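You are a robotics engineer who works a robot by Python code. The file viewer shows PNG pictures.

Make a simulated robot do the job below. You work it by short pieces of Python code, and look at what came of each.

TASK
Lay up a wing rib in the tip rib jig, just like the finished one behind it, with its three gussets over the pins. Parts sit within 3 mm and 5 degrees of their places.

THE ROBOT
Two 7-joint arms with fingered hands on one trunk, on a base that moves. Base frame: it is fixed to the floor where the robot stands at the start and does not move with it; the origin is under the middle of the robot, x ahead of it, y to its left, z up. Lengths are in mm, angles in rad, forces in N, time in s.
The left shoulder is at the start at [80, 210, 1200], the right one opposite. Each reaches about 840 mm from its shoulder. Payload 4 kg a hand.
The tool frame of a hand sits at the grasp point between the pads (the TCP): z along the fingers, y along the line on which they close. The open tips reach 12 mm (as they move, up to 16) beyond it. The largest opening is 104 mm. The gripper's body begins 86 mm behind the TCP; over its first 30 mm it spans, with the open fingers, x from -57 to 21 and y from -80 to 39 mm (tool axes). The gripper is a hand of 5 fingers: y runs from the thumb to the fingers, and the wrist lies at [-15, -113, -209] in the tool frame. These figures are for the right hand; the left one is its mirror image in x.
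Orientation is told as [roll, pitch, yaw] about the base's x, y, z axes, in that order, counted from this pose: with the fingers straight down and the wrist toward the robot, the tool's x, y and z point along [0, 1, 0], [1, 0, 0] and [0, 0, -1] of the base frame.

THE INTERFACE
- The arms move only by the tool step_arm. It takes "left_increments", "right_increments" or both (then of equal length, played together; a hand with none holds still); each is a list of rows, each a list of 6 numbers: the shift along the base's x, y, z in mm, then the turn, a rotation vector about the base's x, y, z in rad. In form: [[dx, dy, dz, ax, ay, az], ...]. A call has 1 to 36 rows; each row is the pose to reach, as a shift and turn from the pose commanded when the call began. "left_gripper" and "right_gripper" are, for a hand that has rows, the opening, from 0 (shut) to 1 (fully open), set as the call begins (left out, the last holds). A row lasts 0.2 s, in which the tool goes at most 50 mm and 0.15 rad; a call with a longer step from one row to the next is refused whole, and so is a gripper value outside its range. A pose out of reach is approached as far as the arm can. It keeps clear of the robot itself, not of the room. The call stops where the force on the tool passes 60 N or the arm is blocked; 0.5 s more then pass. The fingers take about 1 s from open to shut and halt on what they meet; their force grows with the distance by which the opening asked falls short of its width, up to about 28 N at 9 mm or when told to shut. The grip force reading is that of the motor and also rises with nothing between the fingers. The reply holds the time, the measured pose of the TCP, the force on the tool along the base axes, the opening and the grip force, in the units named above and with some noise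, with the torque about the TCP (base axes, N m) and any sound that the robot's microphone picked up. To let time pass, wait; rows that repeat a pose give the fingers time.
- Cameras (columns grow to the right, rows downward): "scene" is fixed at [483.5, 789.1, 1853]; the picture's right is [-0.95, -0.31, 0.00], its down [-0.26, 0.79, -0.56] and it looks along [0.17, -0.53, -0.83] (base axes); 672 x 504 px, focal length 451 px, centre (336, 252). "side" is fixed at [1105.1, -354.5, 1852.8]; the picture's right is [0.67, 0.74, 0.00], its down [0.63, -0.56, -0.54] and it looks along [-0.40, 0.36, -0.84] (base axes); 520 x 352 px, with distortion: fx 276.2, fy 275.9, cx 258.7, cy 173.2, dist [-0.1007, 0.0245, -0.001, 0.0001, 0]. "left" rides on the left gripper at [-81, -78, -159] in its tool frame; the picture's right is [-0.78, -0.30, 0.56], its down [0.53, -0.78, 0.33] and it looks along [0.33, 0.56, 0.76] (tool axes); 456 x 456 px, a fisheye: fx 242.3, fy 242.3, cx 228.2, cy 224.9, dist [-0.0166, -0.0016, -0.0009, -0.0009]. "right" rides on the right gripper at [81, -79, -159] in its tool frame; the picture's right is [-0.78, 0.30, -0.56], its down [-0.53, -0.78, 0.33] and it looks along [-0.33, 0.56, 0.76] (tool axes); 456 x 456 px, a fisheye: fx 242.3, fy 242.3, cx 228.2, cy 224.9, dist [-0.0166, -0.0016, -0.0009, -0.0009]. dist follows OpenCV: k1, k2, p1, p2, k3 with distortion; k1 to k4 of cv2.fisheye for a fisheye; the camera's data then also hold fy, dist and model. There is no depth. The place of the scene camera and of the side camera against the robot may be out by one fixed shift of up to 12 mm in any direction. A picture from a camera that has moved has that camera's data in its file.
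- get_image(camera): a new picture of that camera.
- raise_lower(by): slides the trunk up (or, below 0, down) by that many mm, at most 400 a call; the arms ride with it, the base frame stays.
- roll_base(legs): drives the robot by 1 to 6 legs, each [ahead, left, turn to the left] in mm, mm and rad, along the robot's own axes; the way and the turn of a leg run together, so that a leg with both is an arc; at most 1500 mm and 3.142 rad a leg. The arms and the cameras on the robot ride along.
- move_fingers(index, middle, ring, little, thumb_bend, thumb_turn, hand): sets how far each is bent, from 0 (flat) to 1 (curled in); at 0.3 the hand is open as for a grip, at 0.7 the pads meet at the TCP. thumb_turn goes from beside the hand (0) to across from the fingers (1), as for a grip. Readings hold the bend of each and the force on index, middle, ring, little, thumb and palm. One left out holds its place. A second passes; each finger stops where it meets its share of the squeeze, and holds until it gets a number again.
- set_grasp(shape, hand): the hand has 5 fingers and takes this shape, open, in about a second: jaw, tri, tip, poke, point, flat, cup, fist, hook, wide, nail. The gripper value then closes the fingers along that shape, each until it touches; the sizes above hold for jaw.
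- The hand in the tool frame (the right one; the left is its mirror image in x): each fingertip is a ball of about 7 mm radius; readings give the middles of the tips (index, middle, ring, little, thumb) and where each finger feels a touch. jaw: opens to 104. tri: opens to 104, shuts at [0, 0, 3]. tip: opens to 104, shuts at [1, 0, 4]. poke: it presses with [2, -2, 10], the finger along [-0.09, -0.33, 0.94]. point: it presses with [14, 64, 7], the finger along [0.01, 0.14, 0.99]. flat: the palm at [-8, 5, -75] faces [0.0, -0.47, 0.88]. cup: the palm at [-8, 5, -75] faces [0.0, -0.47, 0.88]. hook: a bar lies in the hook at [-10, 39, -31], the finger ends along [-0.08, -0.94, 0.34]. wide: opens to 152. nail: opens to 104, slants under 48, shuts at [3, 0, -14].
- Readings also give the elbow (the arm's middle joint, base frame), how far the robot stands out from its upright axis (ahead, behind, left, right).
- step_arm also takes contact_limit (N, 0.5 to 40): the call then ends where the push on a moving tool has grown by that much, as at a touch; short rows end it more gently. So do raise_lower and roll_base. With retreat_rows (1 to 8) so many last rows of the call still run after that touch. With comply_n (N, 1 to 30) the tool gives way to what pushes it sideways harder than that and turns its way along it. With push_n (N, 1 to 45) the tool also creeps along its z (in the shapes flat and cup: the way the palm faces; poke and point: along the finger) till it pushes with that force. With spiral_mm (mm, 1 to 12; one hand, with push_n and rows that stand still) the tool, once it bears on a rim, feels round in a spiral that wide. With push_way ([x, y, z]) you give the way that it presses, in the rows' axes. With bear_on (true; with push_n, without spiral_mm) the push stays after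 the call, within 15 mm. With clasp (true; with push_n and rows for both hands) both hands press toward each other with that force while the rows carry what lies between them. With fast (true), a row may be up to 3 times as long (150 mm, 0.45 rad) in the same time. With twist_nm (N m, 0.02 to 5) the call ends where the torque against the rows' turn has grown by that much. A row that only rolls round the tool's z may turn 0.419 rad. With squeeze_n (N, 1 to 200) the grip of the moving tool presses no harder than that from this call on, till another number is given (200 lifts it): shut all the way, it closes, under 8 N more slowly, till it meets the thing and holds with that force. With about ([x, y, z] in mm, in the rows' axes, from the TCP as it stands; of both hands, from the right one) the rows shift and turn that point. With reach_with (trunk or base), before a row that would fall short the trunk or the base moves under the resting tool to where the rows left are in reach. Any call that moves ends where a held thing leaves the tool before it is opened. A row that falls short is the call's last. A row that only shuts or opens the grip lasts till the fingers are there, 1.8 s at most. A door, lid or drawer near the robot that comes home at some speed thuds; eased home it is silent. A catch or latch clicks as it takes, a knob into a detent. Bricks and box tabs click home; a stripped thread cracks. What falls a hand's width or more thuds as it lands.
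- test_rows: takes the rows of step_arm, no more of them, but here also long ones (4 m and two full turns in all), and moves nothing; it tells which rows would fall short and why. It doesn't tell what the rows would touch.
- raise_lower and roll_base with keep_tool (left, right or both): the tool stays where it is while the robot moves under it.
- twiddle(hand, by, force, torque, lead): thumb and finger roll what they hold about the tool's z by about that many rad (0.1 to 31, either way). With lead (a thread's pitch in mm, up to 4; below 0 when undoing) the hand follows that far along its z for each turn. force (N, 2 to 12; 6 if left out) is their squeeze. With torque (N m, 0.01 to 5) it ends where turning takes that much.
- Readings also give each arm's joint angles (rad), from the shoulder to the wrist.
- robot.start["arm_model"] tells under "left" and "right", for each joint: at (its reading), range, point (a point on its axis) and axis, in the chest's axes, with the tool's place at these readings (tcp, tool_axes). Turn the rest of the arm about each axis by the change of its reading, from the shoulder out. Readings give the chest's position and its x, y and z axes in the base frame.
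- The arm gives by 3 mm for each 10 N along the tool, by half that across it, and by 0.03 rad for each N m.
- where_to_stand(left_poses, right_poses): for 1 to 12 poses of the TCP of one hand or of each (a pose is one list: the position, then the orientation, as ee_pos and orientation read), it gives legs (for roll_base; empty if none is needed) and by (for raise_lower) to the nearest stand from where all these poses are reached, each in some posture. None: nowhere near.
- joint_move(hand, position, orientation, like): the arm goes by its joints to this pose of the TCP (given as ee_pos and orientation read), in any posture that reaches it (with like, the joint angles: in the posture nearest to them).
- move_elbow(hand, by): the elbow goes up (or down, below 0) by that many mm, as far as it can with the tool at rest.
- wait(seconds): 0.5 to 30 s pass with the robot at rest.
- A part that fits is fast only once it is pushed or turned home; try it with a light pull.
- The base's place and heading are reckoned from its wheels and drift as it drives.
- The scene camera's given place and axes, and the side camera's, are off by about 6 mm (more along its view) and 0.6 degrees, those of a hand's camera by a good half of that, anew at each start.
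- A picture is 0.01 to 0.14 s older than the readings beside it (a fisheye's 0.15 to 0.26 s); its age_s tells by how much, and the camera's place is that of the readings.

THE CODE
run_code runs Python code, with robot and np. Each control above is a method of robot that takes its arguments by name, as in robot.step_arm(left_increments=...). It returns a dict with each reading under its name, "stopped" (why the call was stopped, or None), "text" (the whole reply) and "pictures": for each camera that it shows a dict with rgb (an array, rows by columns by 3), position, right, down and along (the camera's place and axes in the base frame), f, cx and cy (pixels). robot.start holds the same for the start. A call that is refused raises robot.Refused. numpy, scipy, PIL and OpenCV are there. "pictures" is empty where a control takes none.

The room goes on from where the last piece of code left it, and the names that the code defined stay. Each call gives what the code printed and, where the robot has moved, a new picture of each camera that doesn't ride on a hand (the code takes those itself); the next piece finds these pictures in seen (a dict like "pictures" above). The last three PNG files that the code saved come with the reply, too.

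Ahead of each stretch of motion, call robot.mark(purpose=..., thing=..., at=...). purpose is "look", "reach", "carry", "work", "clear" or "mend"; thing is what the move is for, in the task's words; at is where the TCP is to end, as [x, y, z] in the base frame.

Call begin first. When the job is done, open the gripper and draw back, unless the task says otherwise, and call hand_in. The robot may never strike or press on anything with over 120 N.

Request:
begin()

```text
The code runs in /workdir/runs/start0.
time_s: 0.0
left_ee_pos: [380.8, 336.9, 1179.0]
left_orientation: [-0.002, 0.002, 0.001]
left_wrist_force: [-0.4, -0.1, -0.6]
left_ft_torque: [0.01, -0.03, 0.01]
left_opening: 103.7
left_grasp_force: 0.1
left_shape: jaw
left_bend: [0.3, 0.3, 0.3, 0.3, 0.3, 0.97]
left_finger forces: [0.1, 0.0, 0.0, 0.0, 0.1, 0.1]
left_fingertips: [[-6.4, 58.3, 3.5], [10.6, 59.4, 3.9], [27.8, 60.4, -0.1], [43.2, 56.8, -19.8], [0.1, -58.6, 2.6]]
left_joint angles: [1.26, 1.45, -0.56, 1.965, 1.435, -2.012, 0.489]
left_elbow: [163.6, 495.1, 1148.7]
right_ee_pos: [514.3, -46.2, 1128.6]
right_orientation: [-0.003, 0.001, 0.0]
right_wrist_force: [0.1, -0.2, 1.1]
right_ft_torque: [-0.01, 0.02, -0.02]
right_opening: 103.5
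right_grasp_force: 0.1
right_shape: jaw
right_bend: [0.3, 0.3, 0.3, 0.3, 0.3, 0.97]
right_finger forces: [0.1, 0.0, 0.0, 0.0, 0.1, 0.0]
right_fingertips: [[6.0, 57.2, 2.7], [-11.4, 58.5, 3.8], [-28.4, 58.8, 0.2], [-43.6, 57.0, -19.0], [0.0, -59.1, 1.5]]
right_joint angles: [-0.735, 1.178, 0.384, 1.649, -0.705, -2.014, -0.098]
right_elbow: [277.2, -24.6, 1070.4]
trunk travel left (down, up): [-575.0, 265.0]
robot x, y, heading: [1.5, -0.1, -0.002]
stands out: [591.0, 270.0, 568.0, 299.0]
chest position: [3.0, 2.6, 1199.1]
chest axes: [[1.0, 0.0, -0.0023], [0.0, 1.0, -0.0016], [0.0023, 0.0016, 1.0]]
at 0 s; pictures: scene, side
```

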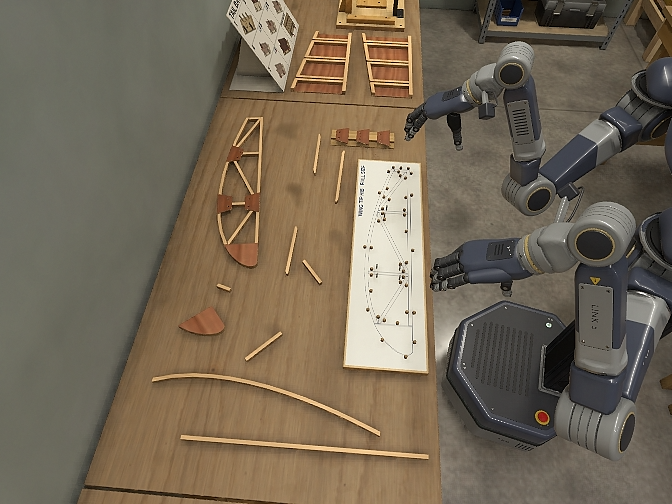

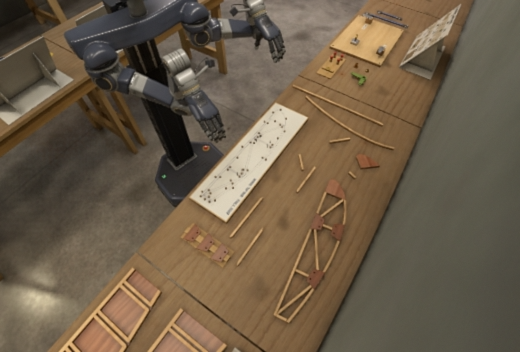

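```python
import numpy as np, cv2, json
from PIL import Image
print(robot.start.keys())
for k,v in robot.start['pictures'].items():
    print(k,{a:b for a,b in v.items() if a!='rgb'})
print(robot.start['arm_model'])
P={}
for c in ['scene','side','left','right']:
    r=robot.get_image(camera=c)
    print(r.keys())
    P[c]=r['pictures'][c]
    print(c,{a:b for a,b in P[c].items() if a!='rgb'})
def save(img,name,s=1,box=None):
    if box: img=img[box[1]:box[3],box[0]:box[2]]
    if s!=1: img=cv2.resize(img,None,fx=s,fy=s,interpolation=cv2.INTER_CUBIC)
    Image.fromarray(np.ascontiguousarray(img)).save(name)
save(P['scene']['rgb'],'a.png',3,(130,90,470,480))
save(P['left']['rgb'],'b.png',2)
save(P['right']['rgb'],'c.png',2)
```

```text
dict_keys(['stopped', 'text', 'time_s', 'left_ee_pos', 'left_orientation', 'left_wrist_force', 'left_ft_torque', 'left_opening', 'left_grasp_force', 'left_shape', 'left_bend', 'left_finger forces', 'left_fingertips', 'left_joint angles', 'left_elbow', 'right_ee_pos', 'right_orientation', 'right_wrist_force', 'right_ft_torque', 'right_opening', 'right_grasp_force', 'right_shape', 'right_bend', 'right_finger forces', 'right_fingertips', 'right_joint angles', 'right_elbow', 'trunk travel left (down, up)', 'robot x, y, heading', 'stands out', 'chest position', 'chest axes', 'pictures', 'arm_model'])
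scene {'position': array([ 483.5,  789.1, 1853. ]), 'right': array([-0.9502, -0.3117,  0.    ]), 'down': array([-0.2588,  0.7888, -0.5575]), 'along': array([ 0.1738, -0.5298, -0.8302]), 'f': 450.9, 'cx': 336.0, 'cy': 252.0, 'age_s': 0.079}
right {'position': array([ 435.7,   38.1, 1287.1]), 'right': array([ 0.2959, -0.7754,  0.5579]), 'down': array([-0.7777, -0.5347, -0.3305]), 'along': array([ 0.5545, -0.3362, -0.7612]), 'f': 242.3, 'cx': 228.2, 'cy': 224.9, 'fy': 242.3, 'dist': array([-0.0166, -0.0016, -0.0009, -0.0009]), 'model': 'fisheye', 'age_s': 0.174}
left {'position': array([ 301.4,  255.3, 1338.4]), 'right': array([-0.2985, -0.7765, -0.5549]), 'down': array([-0.7769,  0.5354, -0.3313]), 'along': array([ 0.5543,  0.3323, -0.7632]), 'f': 242.3, 'cx': 228.2, 'cy': 224.9, 'fy': 242.3, 'dist': array([-0.0166, -0.0016, -0.0009, -0.0009]), 'model': 'fisheye', 'age_s': 0.236}
side {'position': array([1105.1, -354.5, 1852.8]), 'right': array([0.6697, 0.7427, 0.    ]), 'down': array([ 0.6259, -0.5644, -0.5383]), 'along': array([-0.3998,  0.3605, -0.8428]), 'f': 276.2, 'cx': 258.7, 'cy': 173.2, 'fy': 275.9, 'dist': array([-1.007e-01,  2.450e-02, -1.000e-03,  1.000e-04,  0.000e+00]), 'model': 'radial', 'age_s': 0.081}
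{'left': {'at': [1.26083, 1.45089, -0.56077, 1.96559, 1.43414, -2.01289, 0.48869], 'range': [[-1.8675, 1.8675], [-1.15192, 2.16421], [-2.56563, 2.56563], [0.03491, 2.56563], [-2.86234, 2.86234], [-2.00713, 2.00713], [-3.00197, 3.00197]], 'point': [[77.1, 208.0, 70.6], [77.2, 208.1, 0.6], [104.5, 293.2, -10.0], [157.5, 493.2, -51.5], [184.0, 435.4, 23.2], [261.1, 348.5, 190.9], [303.4, 348.6, 135.1]], 'axis': [[-0.0023, -0.0016, 1.0], [0.9523, -0.3051, 0.0017], [-0.3032, -0.9457, 0.1174], [0.7883, -0.3181, -0.5268], [-0.3777, 0.4257, -0.8223], [-0.3739, -0.8825, -0.2851], [-0.6041, -0.0015, 0.7969]], 'slides': [False, False, False, False, False, False, False], 'tcp': [375.1, 333.9, -18.0], 'tool_axes': [[-0.0002, 1.0, 0.0018], [1.0, 0.0002, 0.0028], [0.0028, 0.0018, -1.0]]}, 'right': {'at': [-0.73426, 1.1774, 0.3838, 1.65021, -0.70546, -2.01411, -0.09791], 'range': [[-1.8675, 1.8675], [-1.15192, 2.16421], [-2.56563, 2.56563], [0.03491, 2.56563], [-2.86234, 2.86234], [-2.00713, 2.00713], [-3.00197, 3.00197]], 'point': [[77.1, -212.0, 69.9], [77.2, -211.9, -0.1], [139.0, -156.1, -34.3], [272.9, -25.2, -131.5], [302.3, -46.2, -40.3], [395.5, -64.6, 140.3], [437.8, -64.4, 84.5]], 'axis': [[0.0023, 0.0016, -1.0], [0.67, -0.7424, 0.0004], [0.6865, 0.6194, -0.3808], [0.5155, -0.784, -0.3459], [0.4568, -0.0902, 0.885], [-0.0777, -0.9951, -0.0613], [0.6046, 0.0018, -0.7965]], 'slides': [False, False, False, False, False, False, False], 'tcp': [509.7, -49.1, -68.5], 'tool_axes': [[-0.0001, 1.0, 0.0022], [1.0, 0.0001, 0.0035], [0.0035, 0.0022, -1.0]]}}
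dict_keys(['stopped', 'text', 'taken', 'pictures'])
scene {'position': array([ 483.5,  789.1, 1853. ]), 'right': array([-0.9502, -0.3117,  0.    ]), 'down': array([-0.2588,  0.7888, -0.5575]), 'along': array([ 0.1738, -0.5298, -0.8302]), 'f': 450.9, 'cx': 336.0, 'cy': 252.0, 'age_s': 0.079}
dict_keys(['stopped', 'text', 'taken', 'pictures'])
side {'position': array([1105.1, -354.5, 1852.8]), 'right': array([0.6697, 0.7427, 0.    ]), 'down': array([ 0.6259, -0.5644, -0.5383]), 'along': array([-0.3998,  0.3605, -0.8428]), 'f': 276.2, 'cx': 258.7, 'cy': 173.2, 'fy': 275.9, 'dist': array([-1.007e-01,  2.450e-02, -1.000e-03,  1.000e-04,  0.000e+00]), 'model': 'radial', 'age_s': 0.081}
dict_keys(['stopped', 'text', 'taken', 'pictures'])
left {'position': array([ 301.4,  255.3, 1338.4]), 'right': array([-0.2985, -0.7765, -0.5549]), 'down': array([-0.7769,  0.5354, -0.3313]), 'along': array([ 0.5543,  0.3323, -0.7632]), 'f': 242.3, 'cx': 228.2, 'cy': 224.9, 'fy': 242.3, 'dist': array([-0.0166, -0.0016, -0.0009, -0.0009]), 'model': 'fisheye', 'age_s': 0.236}
dict_keys(['stopped', 'text', 'taken', 'pictures'])
right {'position': array([ 435.7,   38.1, 1287.1]), 'right': array([ 0.2959, -0.7754,  0.5579]), 'down': array([-0.7777, -0.5347, -0.3305]), 'along': array([ 0.5545, -0.3362, -0.7612]), 'f': 242.3, 'cx': 228.2, 'cy': 224.9, 'fy': 242.3, 'dist': array([-0.0166, -0.0016, -0.0009, -0.0009]), 'model': 'fisheye', 'age_s': 0.174}
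at 0 s; pictures: a.png, b.png, c.png
```

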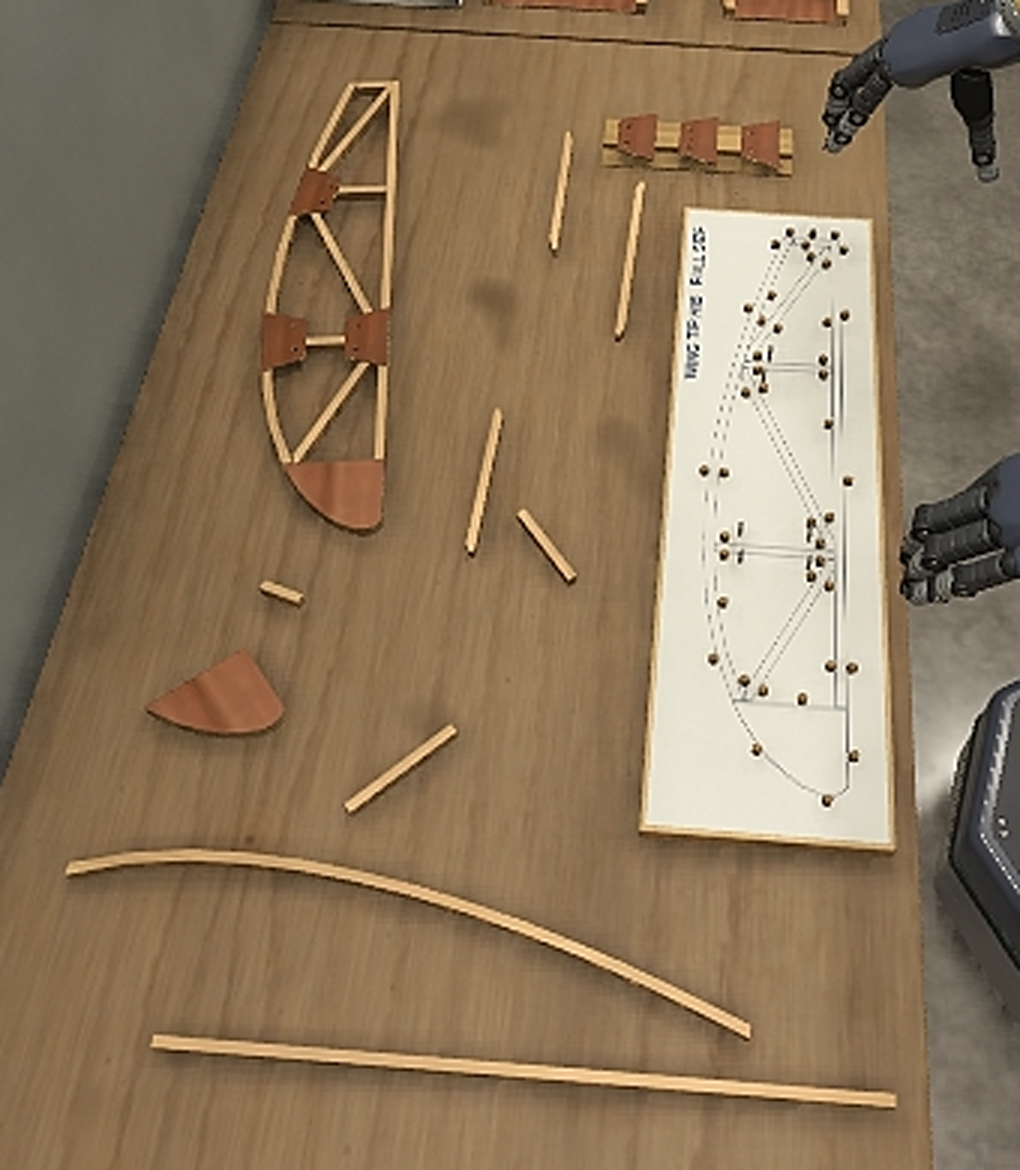

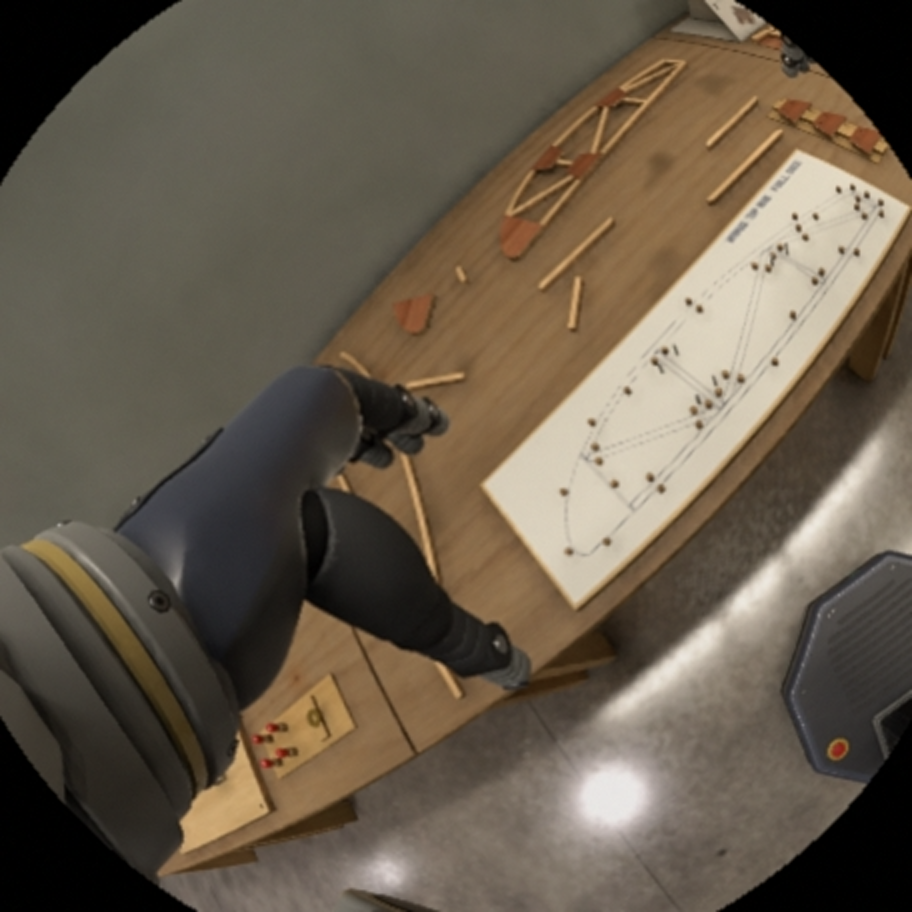

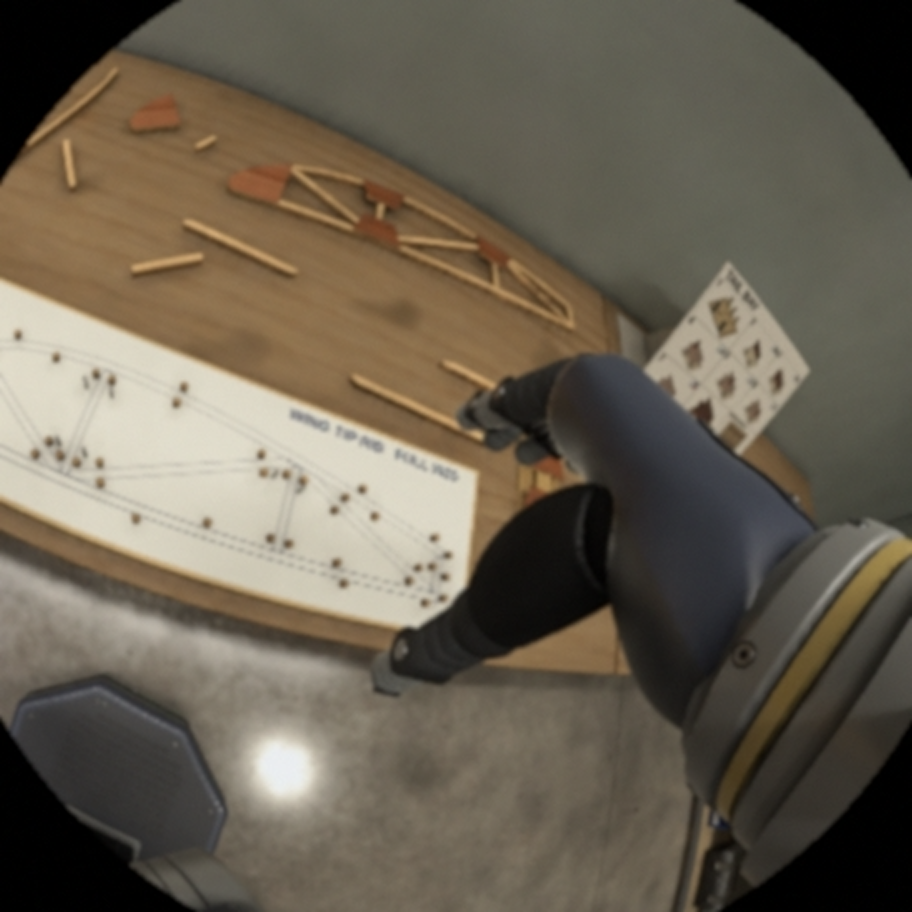

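```python
def grab(c,n=8):
    ims=[];p=None
    for i in range(n):
        p=robot.get_image(camera=c)['pictures'][c]; ims.append(p['rgb'].astype(np.float32))
    p=dict(p); p['rgb']=np.clip(np.mean(ims,0),0,255).astype(np.uint8); p['f32']=np.mean(ims,0); p['cam']=c
    return p
def proj(p,X):
    X=np.atleast_2d(np.asarray(X,float))
    R=np.array([p['right'],p['down'],p['along']])
    Y=(X-p['position'])@R.T
    fx=p['f'];fy=p.get('fy',fx)
    m=p.get('model')
    if m=='fisheye':
        r=np.hypot(Y[:,0],Y[:,1]); th=np.arctan2(r,Y[:,2]); k=p['dist']
        td=th*(1+k[0]*th**2+k[1]*th**4+k[2]*th**6+k[3]*th**8)
        s=td/np.maximum(r,1e-9)
        return np.c_[fx*Y[:,0]*s+p['cx'],fy*Y[:,1]*s+p['cy']]
    x=Y[:,0]/Y[:,2];y=Y[:,1]/Y[:,2]
    if m=='radial':
        k1,k2,p1,p2,k3=p['dist'];r2=x*x+y*y;d=1+k1*r2+k2*r2*r2+k3*r2**3
        x,y=x*d+2*p1*x*y+p2*(r2+2*x*x),y*d+p1*(r2+2*y*y)+2*p2*x*y
    return np.c_[fx*x+p['cx'],fy*y+p['cy']]
def ray(p,uv):
    uv=np.atleast_2d(np.asarray(uv,float))
    fx=p['f'];fy=p.get('fy',fx);m=p.get('model')
    x=(uv[:,0]-p['cx'])/fx;y=(uv[:,1]-p['cy'])/fy
    if m=='fisheye':
        td=np.hypot(x,y);th=td.copy();k=p['dist']
        for i in range(20): th=td/(1+k[0]*th**2+k[1]*th**4+k[2]*th**6+k[3]*th**8)
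        s=np.sin(th)/np.maximum(td,1e-9)
        D=np.c_[x*s,y*s,np.cos(th)]
    else:
        if m=='radial':
            k1,k2,p1,p2,k3=p['dist'];x0,y0=x.copy(),y.copy()
            for i in range(30):
                r2=x*x+y*y;d=1+k1*r2+k2*r2*r2+k3*r2**3
                x,y=(x0-2*p1*x*y-p2*(r2+2*x*x))/d,(y0-p1*(r2+2*y*y)-2*p2*x*y)/d
        D=np.c_[x,y,np.ones_like(x)];D/=np.linalg.norm(D,axis=1)[:,None]
    R=np.array([p['right'],p['down'],p['along']])
    return D@R
def onz(p,uv,z):
    D=ray(p,uv);t=(z-p['position'][2])/D[:,2]
    return p['position']+D*t[:,None]
def tri(obs):
    A=np.zeros((3,3));b=np.zeros(3)
    for p,uv in obs:
        d=ray(p,uv)[0];M=np.eye(3)-np.outer(d,d);A+=M;b+=M@p['position']
    X=np.linalg.solve(A,b)
    return X,[np.round(proj(p,X)[0]-uv,1) for p,uv in obs]
S0={c:grab(c,12) for c in ['scene','side','left','right']}
save(S0['scene']['rgb'],'a.png',7,(335,150,440,270))
save(S0['scene']['rgb'],'b.png',7,(335,255,440,380))
save(S0['scene']['rgb'],'c.png',7,(200,110,290,275))
```

```text
at 0 s; pictures: a.png, b.png, c.png
```

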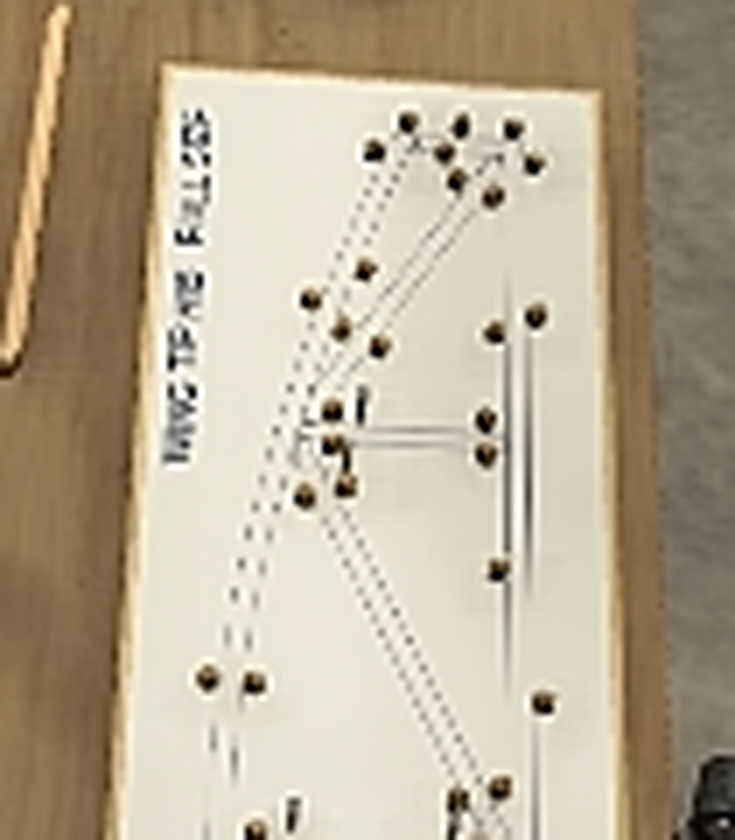

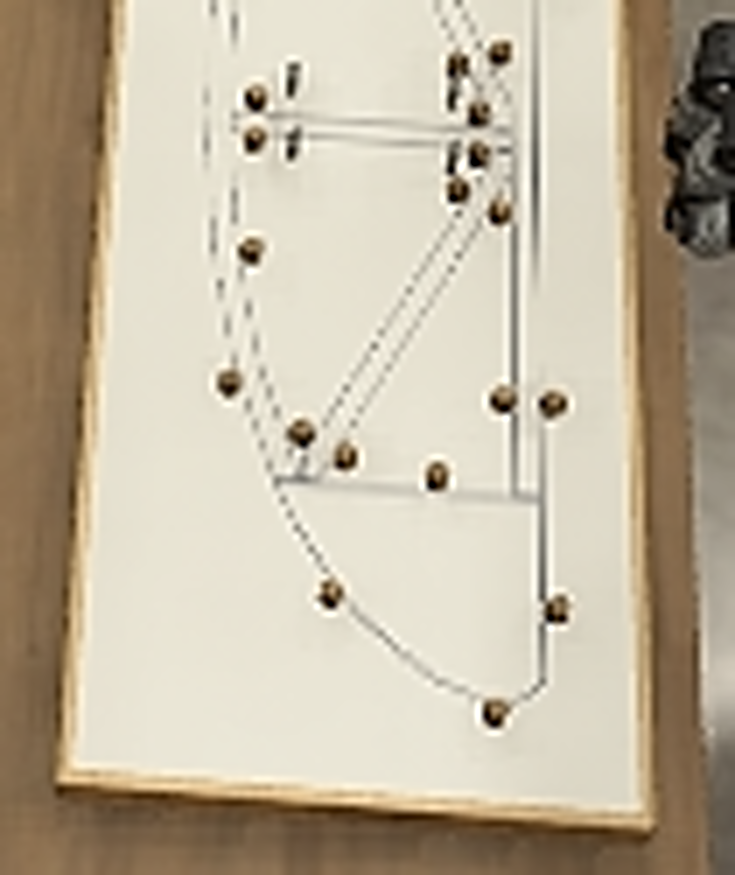

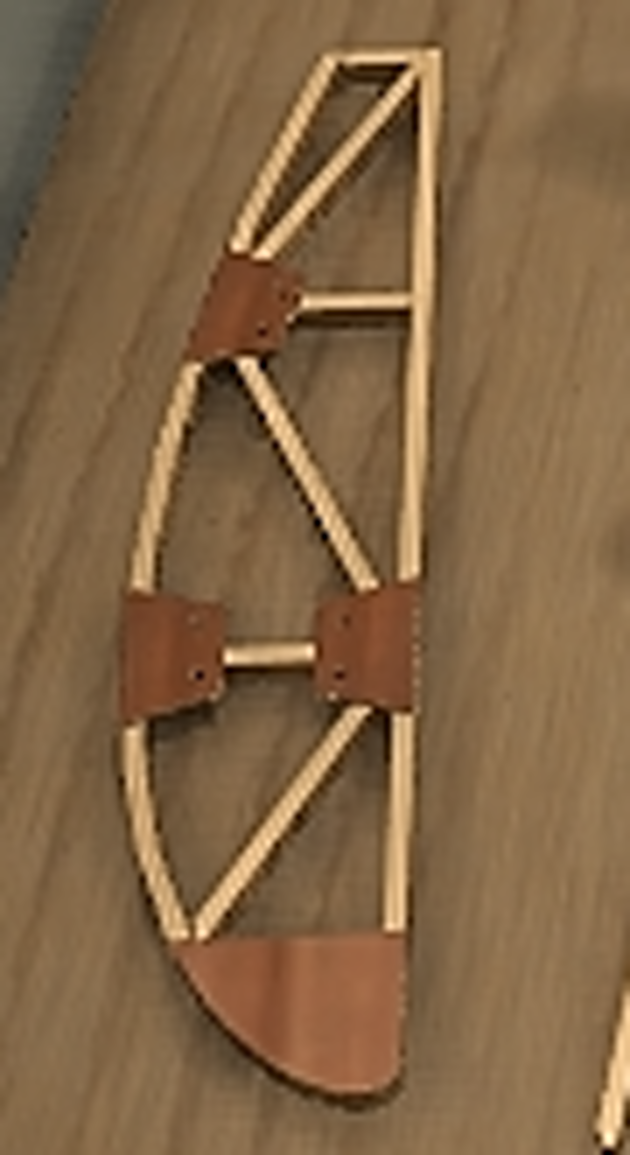

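```python
sc,sd,L0,R0=S0['scene'],S0['side'],S0['left'],S0['right']
print(tri([(sc,(335+168/7-.5,150+70/7-.5)),(L0,(798/2-.5,151/2-.5)),(R0,(476/2-.5,472/2-.5)),(sd,(226,221))]))
print(tri([(sc,(335+75/7-.5,255+768/7-.5)),(L0,(485/2-.5,486/2-.5)),(sd,(307,116))]))
print(tri([(sc,(335+640/7-.5,255+810/7-.5)),(L0,(577/2-.5,603/2-.5)),(sd,(278,103))]))
print(tri([(sc,(335+595/7-.5,150+95/7-.5)),(L0,(908/2-.5,207/2-.5)),(sd,(191,196))]))
save(sd['rgb'],'a.png',4,(170,70,410,330))
save(sc['rgb'],'b.png',10,(305,120,405,210))
save(L0['rgb'],'c.png',4,(225,40,456,310))
```

```text
(array([ 723.31495444, -173.62605452,  881.21804475]), [array([ 1.5, -0.3]), array([-0.8,  0.6]), array([0.9, 0. ]), array([0.5, 0.4])])
(array([567.94491072, 444.36400487, 887.30791452]), [array([ 3.1, -1.8]), array([-3.4,  1.4]), array([0.4, 1.5])])
(array([400.5004711 , 403.07889481, 881.87475627]), [array([ 0.2, -1.3]), array([-4.6,  1.5]), array([-1.2,  1.1])])
(array([ 547.82401599, -212.34057019,  885.57835475]), [array([ 0.7, -0.7]), array([-0.3,  0.5]), array([0.3, 0.2])])
at 0 s; pictures: a.png, b.png, c.png
```

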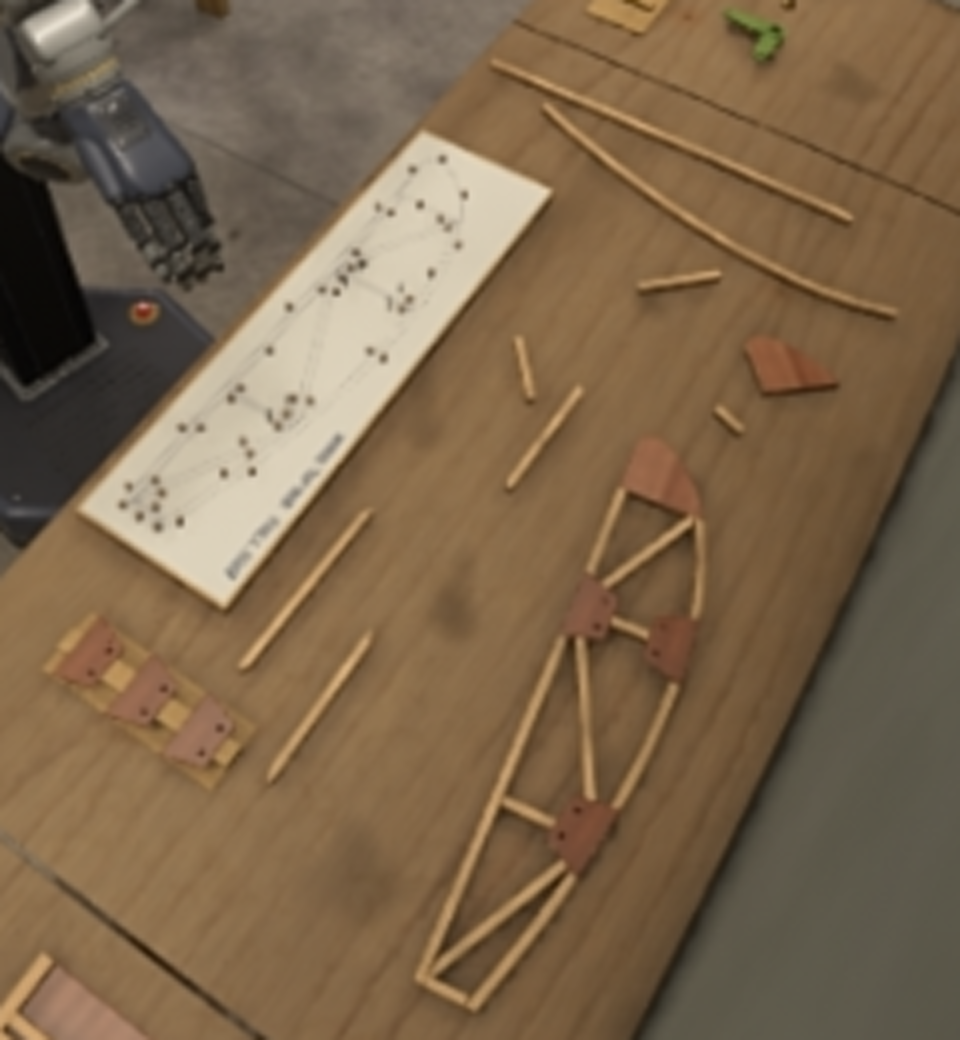

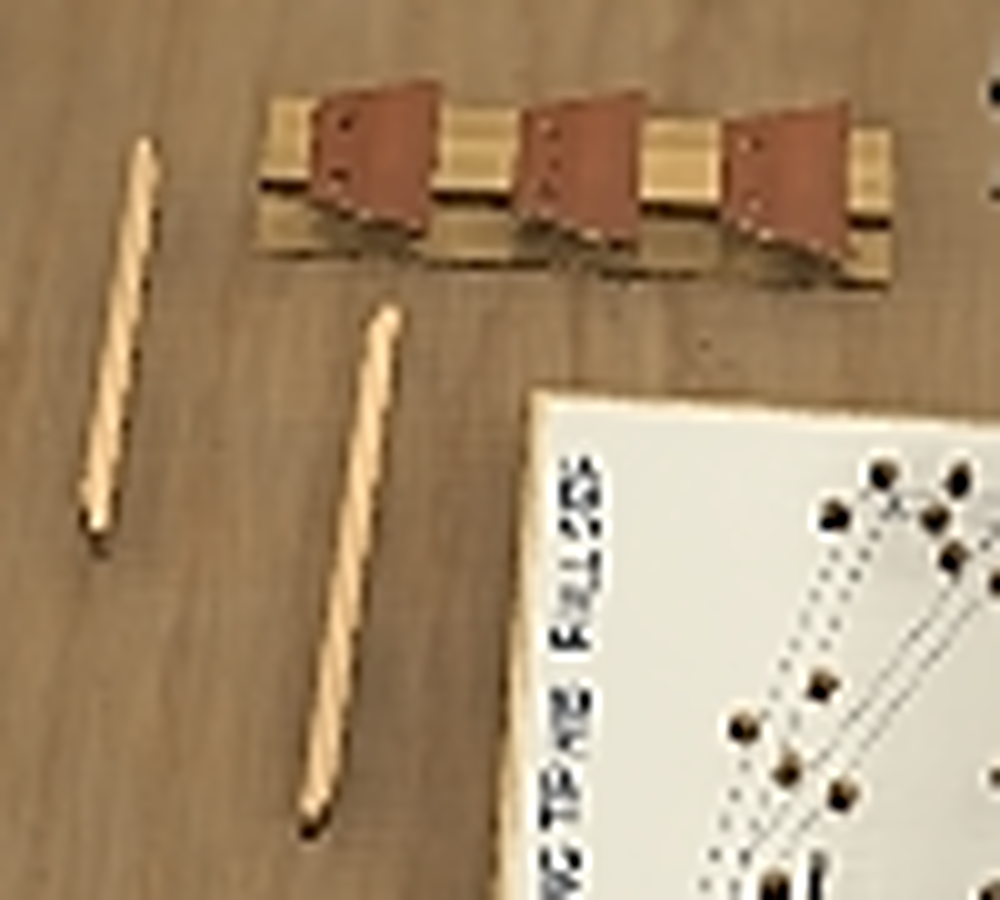

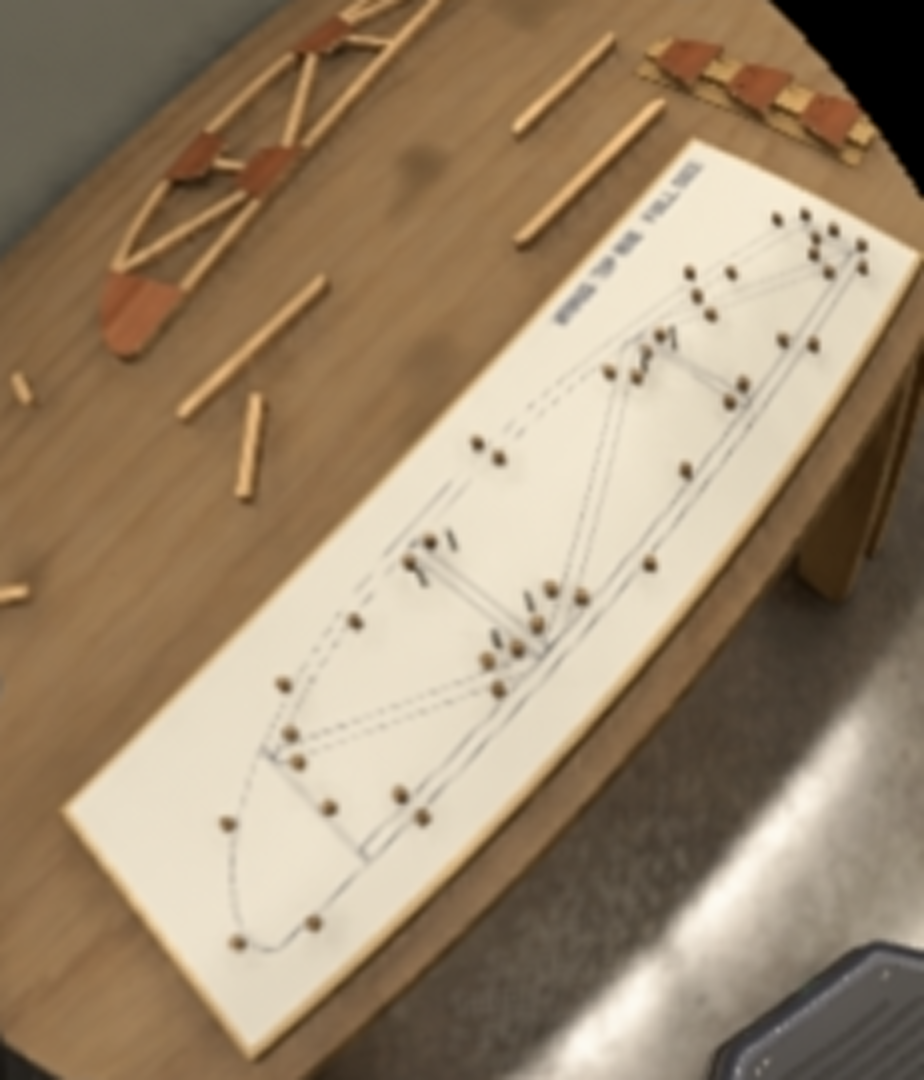

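```python
from scipy.optimize import least_squares
from scipy.spatial.transform import Rotation as Rot
from scipy import ndimage as ndi
pa=[(408,122),(461,127),(513,130),(374,151),(444,153),(534,163),(456,181),(492,196),(365,269),(310,299),(341,329),(379,346),(495,332),(535,316),(332,411),(332,444),(486,420),(486,454),(304,496),(345,486),(497,570),(207,678),(254,683),(543,703),(499,787),(457,799)]
pb=[(255,97),(254,138),(479,112),(478,154),(457,190),(499,210),(250,250),(229,381),(301,432),(344,456),(502,399),(552,403),(436,476),(330,594),(556,608),(494,712)]
uv0=np.array([(335+(a+.5)/7-.5,150+(b+.5)/7-.5) for a,b in pa]+[(335+(a+.5)/7-.5,255+(b+.5)/7-.5) for a,b in pb])
def darkmap(p,ks=11):
    g=p['f32'][:,:,2].astype(np.float32)
    bg=cv2.morphologyEx(cv2.GaussianBlur(g,(0,0),0.7),cv2.MORPH_CLOSE,cv2.getStructuringElement(cv2.MORPH_ELLIPSE,(ks,ks)))
    return np.clip(1-g/np.maximum(bg,1),0,1)
def centroid(dm,uv,r,thr=0.4):
    uv=np.array(uv,float)
    for it in range(8):
        x0,y0=int(round(uv[0])),int(round(uv[1]));R=int(r+2)
        if x0-R<0 or y0-R<0 or x0+R+1>dm.shape[1] or y0+R+1>dm.shape[0]: return uv,0
        w=dm[y0-R:y0+R+1,x0-R:x0+R+1];yy,xx=np.mgrid[y0-R:y0+R+1,x0-R:x0+R+1]
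        m=np.clip(r+0.5-np.hypot(xx-uv[0],yy-uv[1]),0,1)
        pk=(w*m).max()
        ww=np.clip(w-thr*pk,0,None)*m
        if ww.sum()<1e-6: return uv,0
        uv=np.array([(ww*xx).sum(),(ww*yy).sum()])/ww.sum()
    return uv,pk
dm=darkmap(sc)
uv_sc=np.array([centroid(dm,u,2.3,0.25)[0] for u in uv0])
X0=onz(sc,uv_sc,886)
def show_pts(p,uv,name,s=3,box=None,uv2=None,lab=True):
    img=p['rgb']
    if box is None: box=(0,0,img.shape[1],img.shape[0])
    im=cv2.resize(img[box[1]:box[3],box[0]:box[2]],None,fx=s,fy=s,interpolation=cv2.INTER_CUBIC).copy()
    for i,u in enumerate(uv):
        if not np.all(np.isfinite(u)): continue
        q=((np.array(u)-box[:2]+.5)*s-.5)
        cv2.circle(im,(int(q[0]*16),int(q[1]*16)),24,(255,0,0),-1,cv2.LINE_AA,4)
        if lab: cv2.putText(im,str(i),(int(q[0])+5,int(q[1])-5),0,0.4,(0,0,255),1)
    if uv2 is not None:
        for u in uv2:
            if not np.all(np.isfinite(u)): continue
            q=((np.array(u)-box[:2]+.5)*s-.5)
            cv2.circle(im,(int(q[0]*16),int(q[1]*16)),24,(0,255,0),-1,cv2.LINE_AA,4)
    Image.fromarray(im).save(name)
show_pts(L0,proj(L0,X0),'a.png',4,(225,60,456,310))
show_pts(R0,proj(R0,X0),'b.png',4,(0,130,260,330))
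show_pts(sd,proj(sd,X0),'c.png',7,(180,95,320,230))
```

```text
at 0 s; pictures: a.png, b.png, c.png
```

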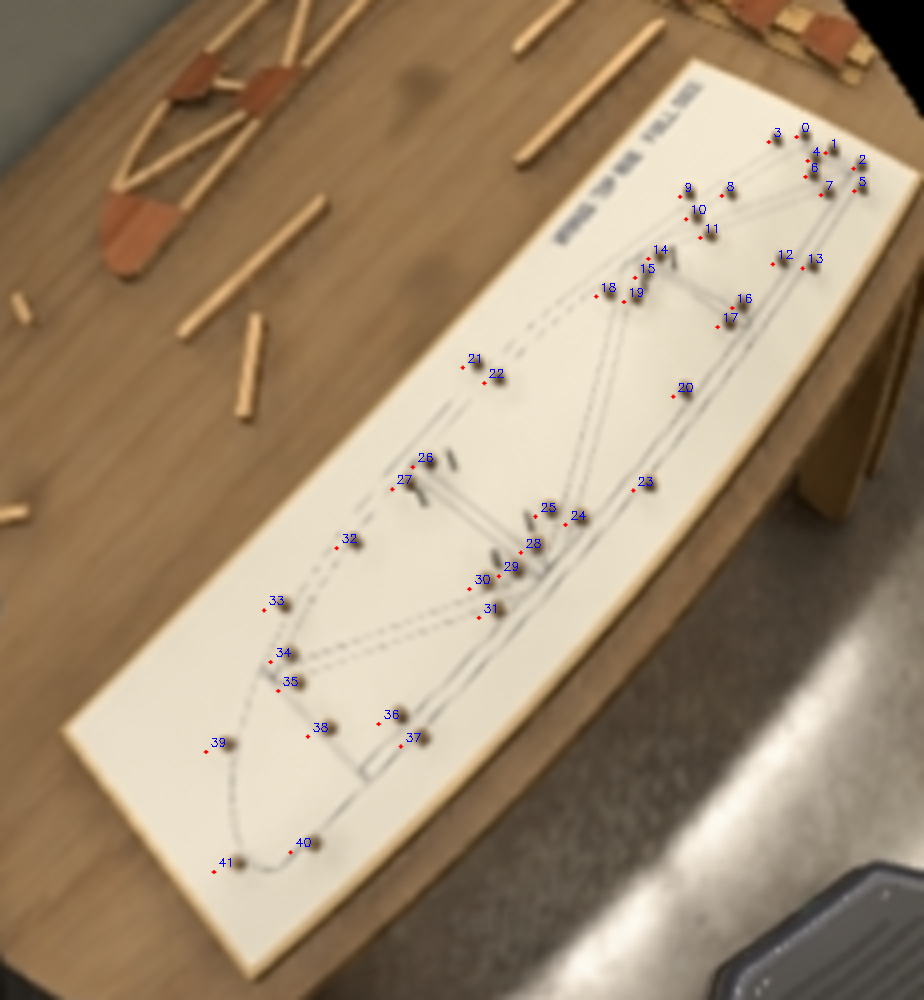

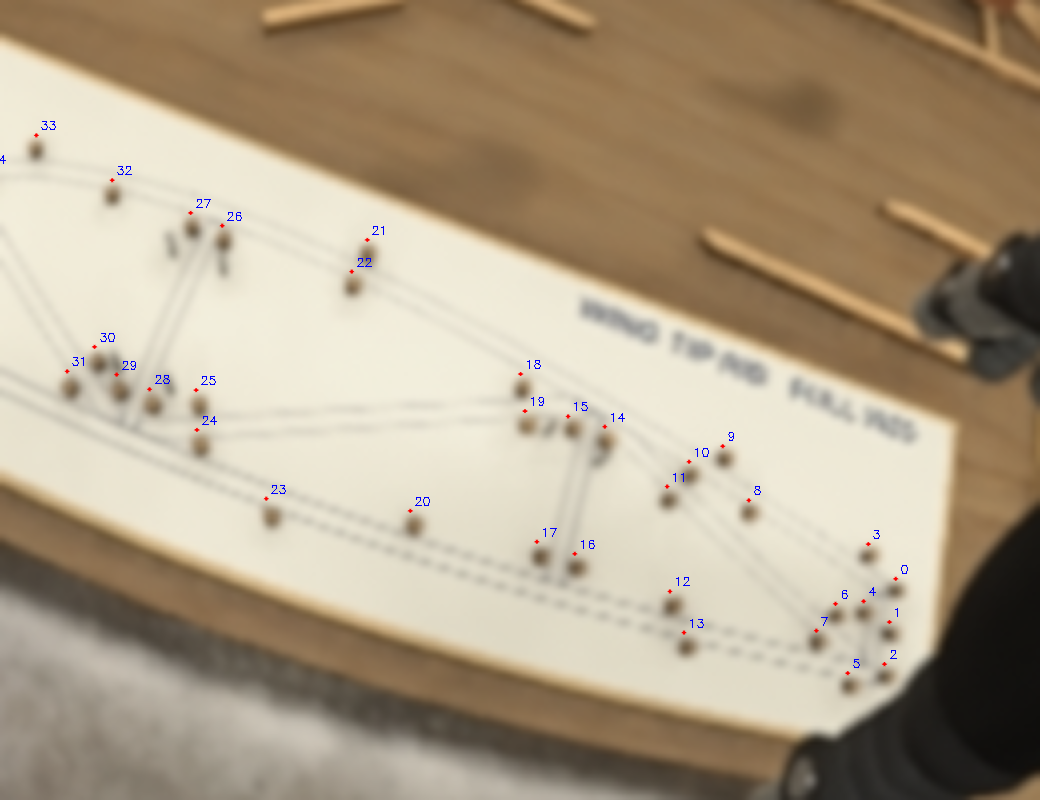

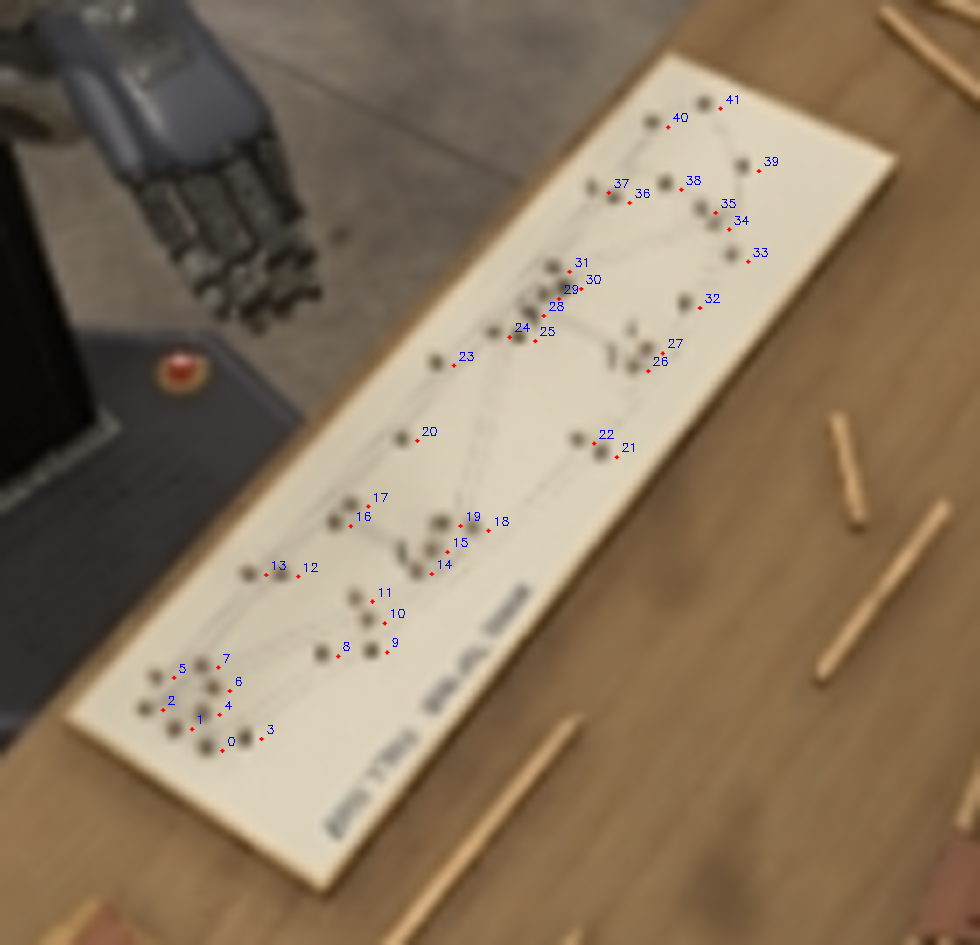

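```python
def corr(p,c):
    # c: translation (cam axes, mm), rotvec (cam axes)
    R=np.array([p['right'],p['down'],p['along']]).T
    U,_,Vt=np.linalg.svd(R);R=U@Vt
    q=dict(p);q['position']=p['position']+R@np.asarray(c[:3])
    R2=R@Rot.from_rotvec(c[3:6]).as_matrix()
    q['right'],q['down'],q['along']=R2.T
    return q
def match(p,X,shift,r,ks=11,excl=(),thr=0.3):
    dm=darkmap(p,ks);uv=proj(p,X)+shift
    for it in range(3):
        out=np.array([centroid(dm,u,r,thr)[0] for u in uv]);pk=np.array([centroid(dm,u,r,thr)[1] for u in uv])
        ok=(pk>0.2)&(np.linalg.norm(out-uv,axis=1)<3); ok[list(excl)]=False
        f=lambda c:np.r_[((proj(corr(p,c),X[ok])-out[ok])/0.3).ravel(),c[:3]/20,c[3:]/0.03]
        s=least_squares(f,np.zeros(6),loss='soft_l1',x_scale=[1,1,1,.002,.002,.002])
        uv=proj(corr(p,s.x),X)
    ok&=np.linalg.norm(out-uv,axis=1)<1.0
    out[~ok]=np.nan
    return out,s.x
uvL,cl=match(L0,X0,np.array([3.5,-1.2]),2.5,excl=[15,19])
uvR,cr=match(R0,X0,np.array([0.3,3.5]),3,13,excl=[14,29,30,34,35,36,37,38,39,40,41])
uvS,cs=match(sd,X0,np.array([-2.3,-.6]),1.6,9,excl=[19,28,29,30,34,35,25])
print([np.isfinite(u[:,0]).sum() for u in (uvL,uvR,uvS)])
uvC=uv_sc.copy();uvC[[15,25,19,30]]=uv0[[15,25,19,30]]
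obs=[(sc,uvC,0.25),(sd,uvS,0.25),(L0,uvL,0.25),(R0,uvR,0.25)]
def res(x):
    cs=x[:24].reshape(4,6);z=x[24];X=np.c_[x[25:].reshape(-1,2),np.full(42,z)]
    r=[]
    for (p,uv,s),c in zip(obs,cs):
        ok=np.isfinite(uv[:,0]);r.append(((proj(corr(p,c),X[ok])-uv[ok])/s).ravel())
    r+= [cs[0,:3]/np.array([6,6,9]),cs[0,3:]/0.007,cs[1,:3]/np.array([6,6,9]),cs[1,3:]/0.007,cs[2,:3]/2.5,cs[2,3:]/0.004,cs[3,:3]/2.5,cs[3,3:]/0.004]
    return np.concatenate(r)
x0=np.r_[np.zeros(24),886,X0[:,:2].ravel()]
s=least_squares(res,x0,loss='soft_l1',x_scale='jac')
np.set_printoptions(suppress=True,precision=3,linewidth=150)
print(s.x[:24].reshape(4,6),s.x[24],np.sqrt(np.mean(s.fun**2)))
C0=s.x[:24].reshape(4,6);PEG=np.c_[s.x[25:].reshape(-1,2),np.full(42,s.x[24])]
cov=np.linalg.inv(s.jac.T@s.jac);print(np.sqrt(np.diag(cov))[24:31])
scC,sdC,LC,RC=[corr(p,c) for (p,_,_),c in zip(obs,C0)]
def ortho(p,z,x0,x1,y0,y1,s=2,frame=None):
    # image: up = +x, left = +y (in the given frame)
    xs=x1-(np.arange(int((x1-x0)*s))+.5)/s;ys=y1-(np.arange(int((y1-y0)*s))+.5)/s
    Y,X=np.meshgrid(ys,xs)
    Pt=np.c_[X.ravel(),Y.ravel(),np.full(X.size,z)]
    if frame is not None: Pt=frame(Pt)
    uv=proj(p,Pt).astype(np.float32)
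    return cv2.remap(p['rgb'],uv[:,0].reshape(X.shape),uv[:,1].reshape(X.shape),cv2.INTER_CUBIC)
def grid(im,x0,x1,y0,y1,s,step=50):
    im=im.copy()
    for x in np.arange(np.ceil(x0/step)*step,x1,step):
        r=int((x1-x)*s);cv2.line(im,(0,r),(12,r),(255,0,0),1);cv2.putText(im,str(int(x)),(14,r+4),0,.4,(255,0,0),1)
        for y in np.arange(np.ceil(y0/step)*step,y1,step):
            cv2.drawMarker(im,(int((y1-y)*s),r),(0,0,255),0,5)
    for y in np.arange(np.ceil(y0/step)*step,y1,step):
        c=int((y1-y)*s);cv2.line(im,(c,0),(c,12),(255,0,0),1);cv2.putText(im,str(int(y)),(c-12,24),0,.4,(255,0,0),1)
    return im
save(grid(ortho(scC,880,300,1100,-400,750,1.3),300,1100,-400,750,1.3),'a.png')
save(grid(ortho(sdC,880,300,1100,-400,750,1.3),300,1100,-400,750,1.3),'b.png')
```

```text
[np.int64(40), np.int64(31), np.int64(35)]
[[-0.142 -1.048  8.901 -0.     0.005 -0.005]
 [ 1.521  2.696  5.128 -0.004  0.001  0.003]
 [-1.955  1.436 -2.093 -0.004 -0.002  0.004]
 [ 0.609  0.086  1.88  -0.001  0.002 -0.002]] 880.7886518428179 0.36887051717028296
[4.128 2.918 3.317 2.832 3.342 2.758 3.367]
at 0 s; pictures: a.png, b.png
```

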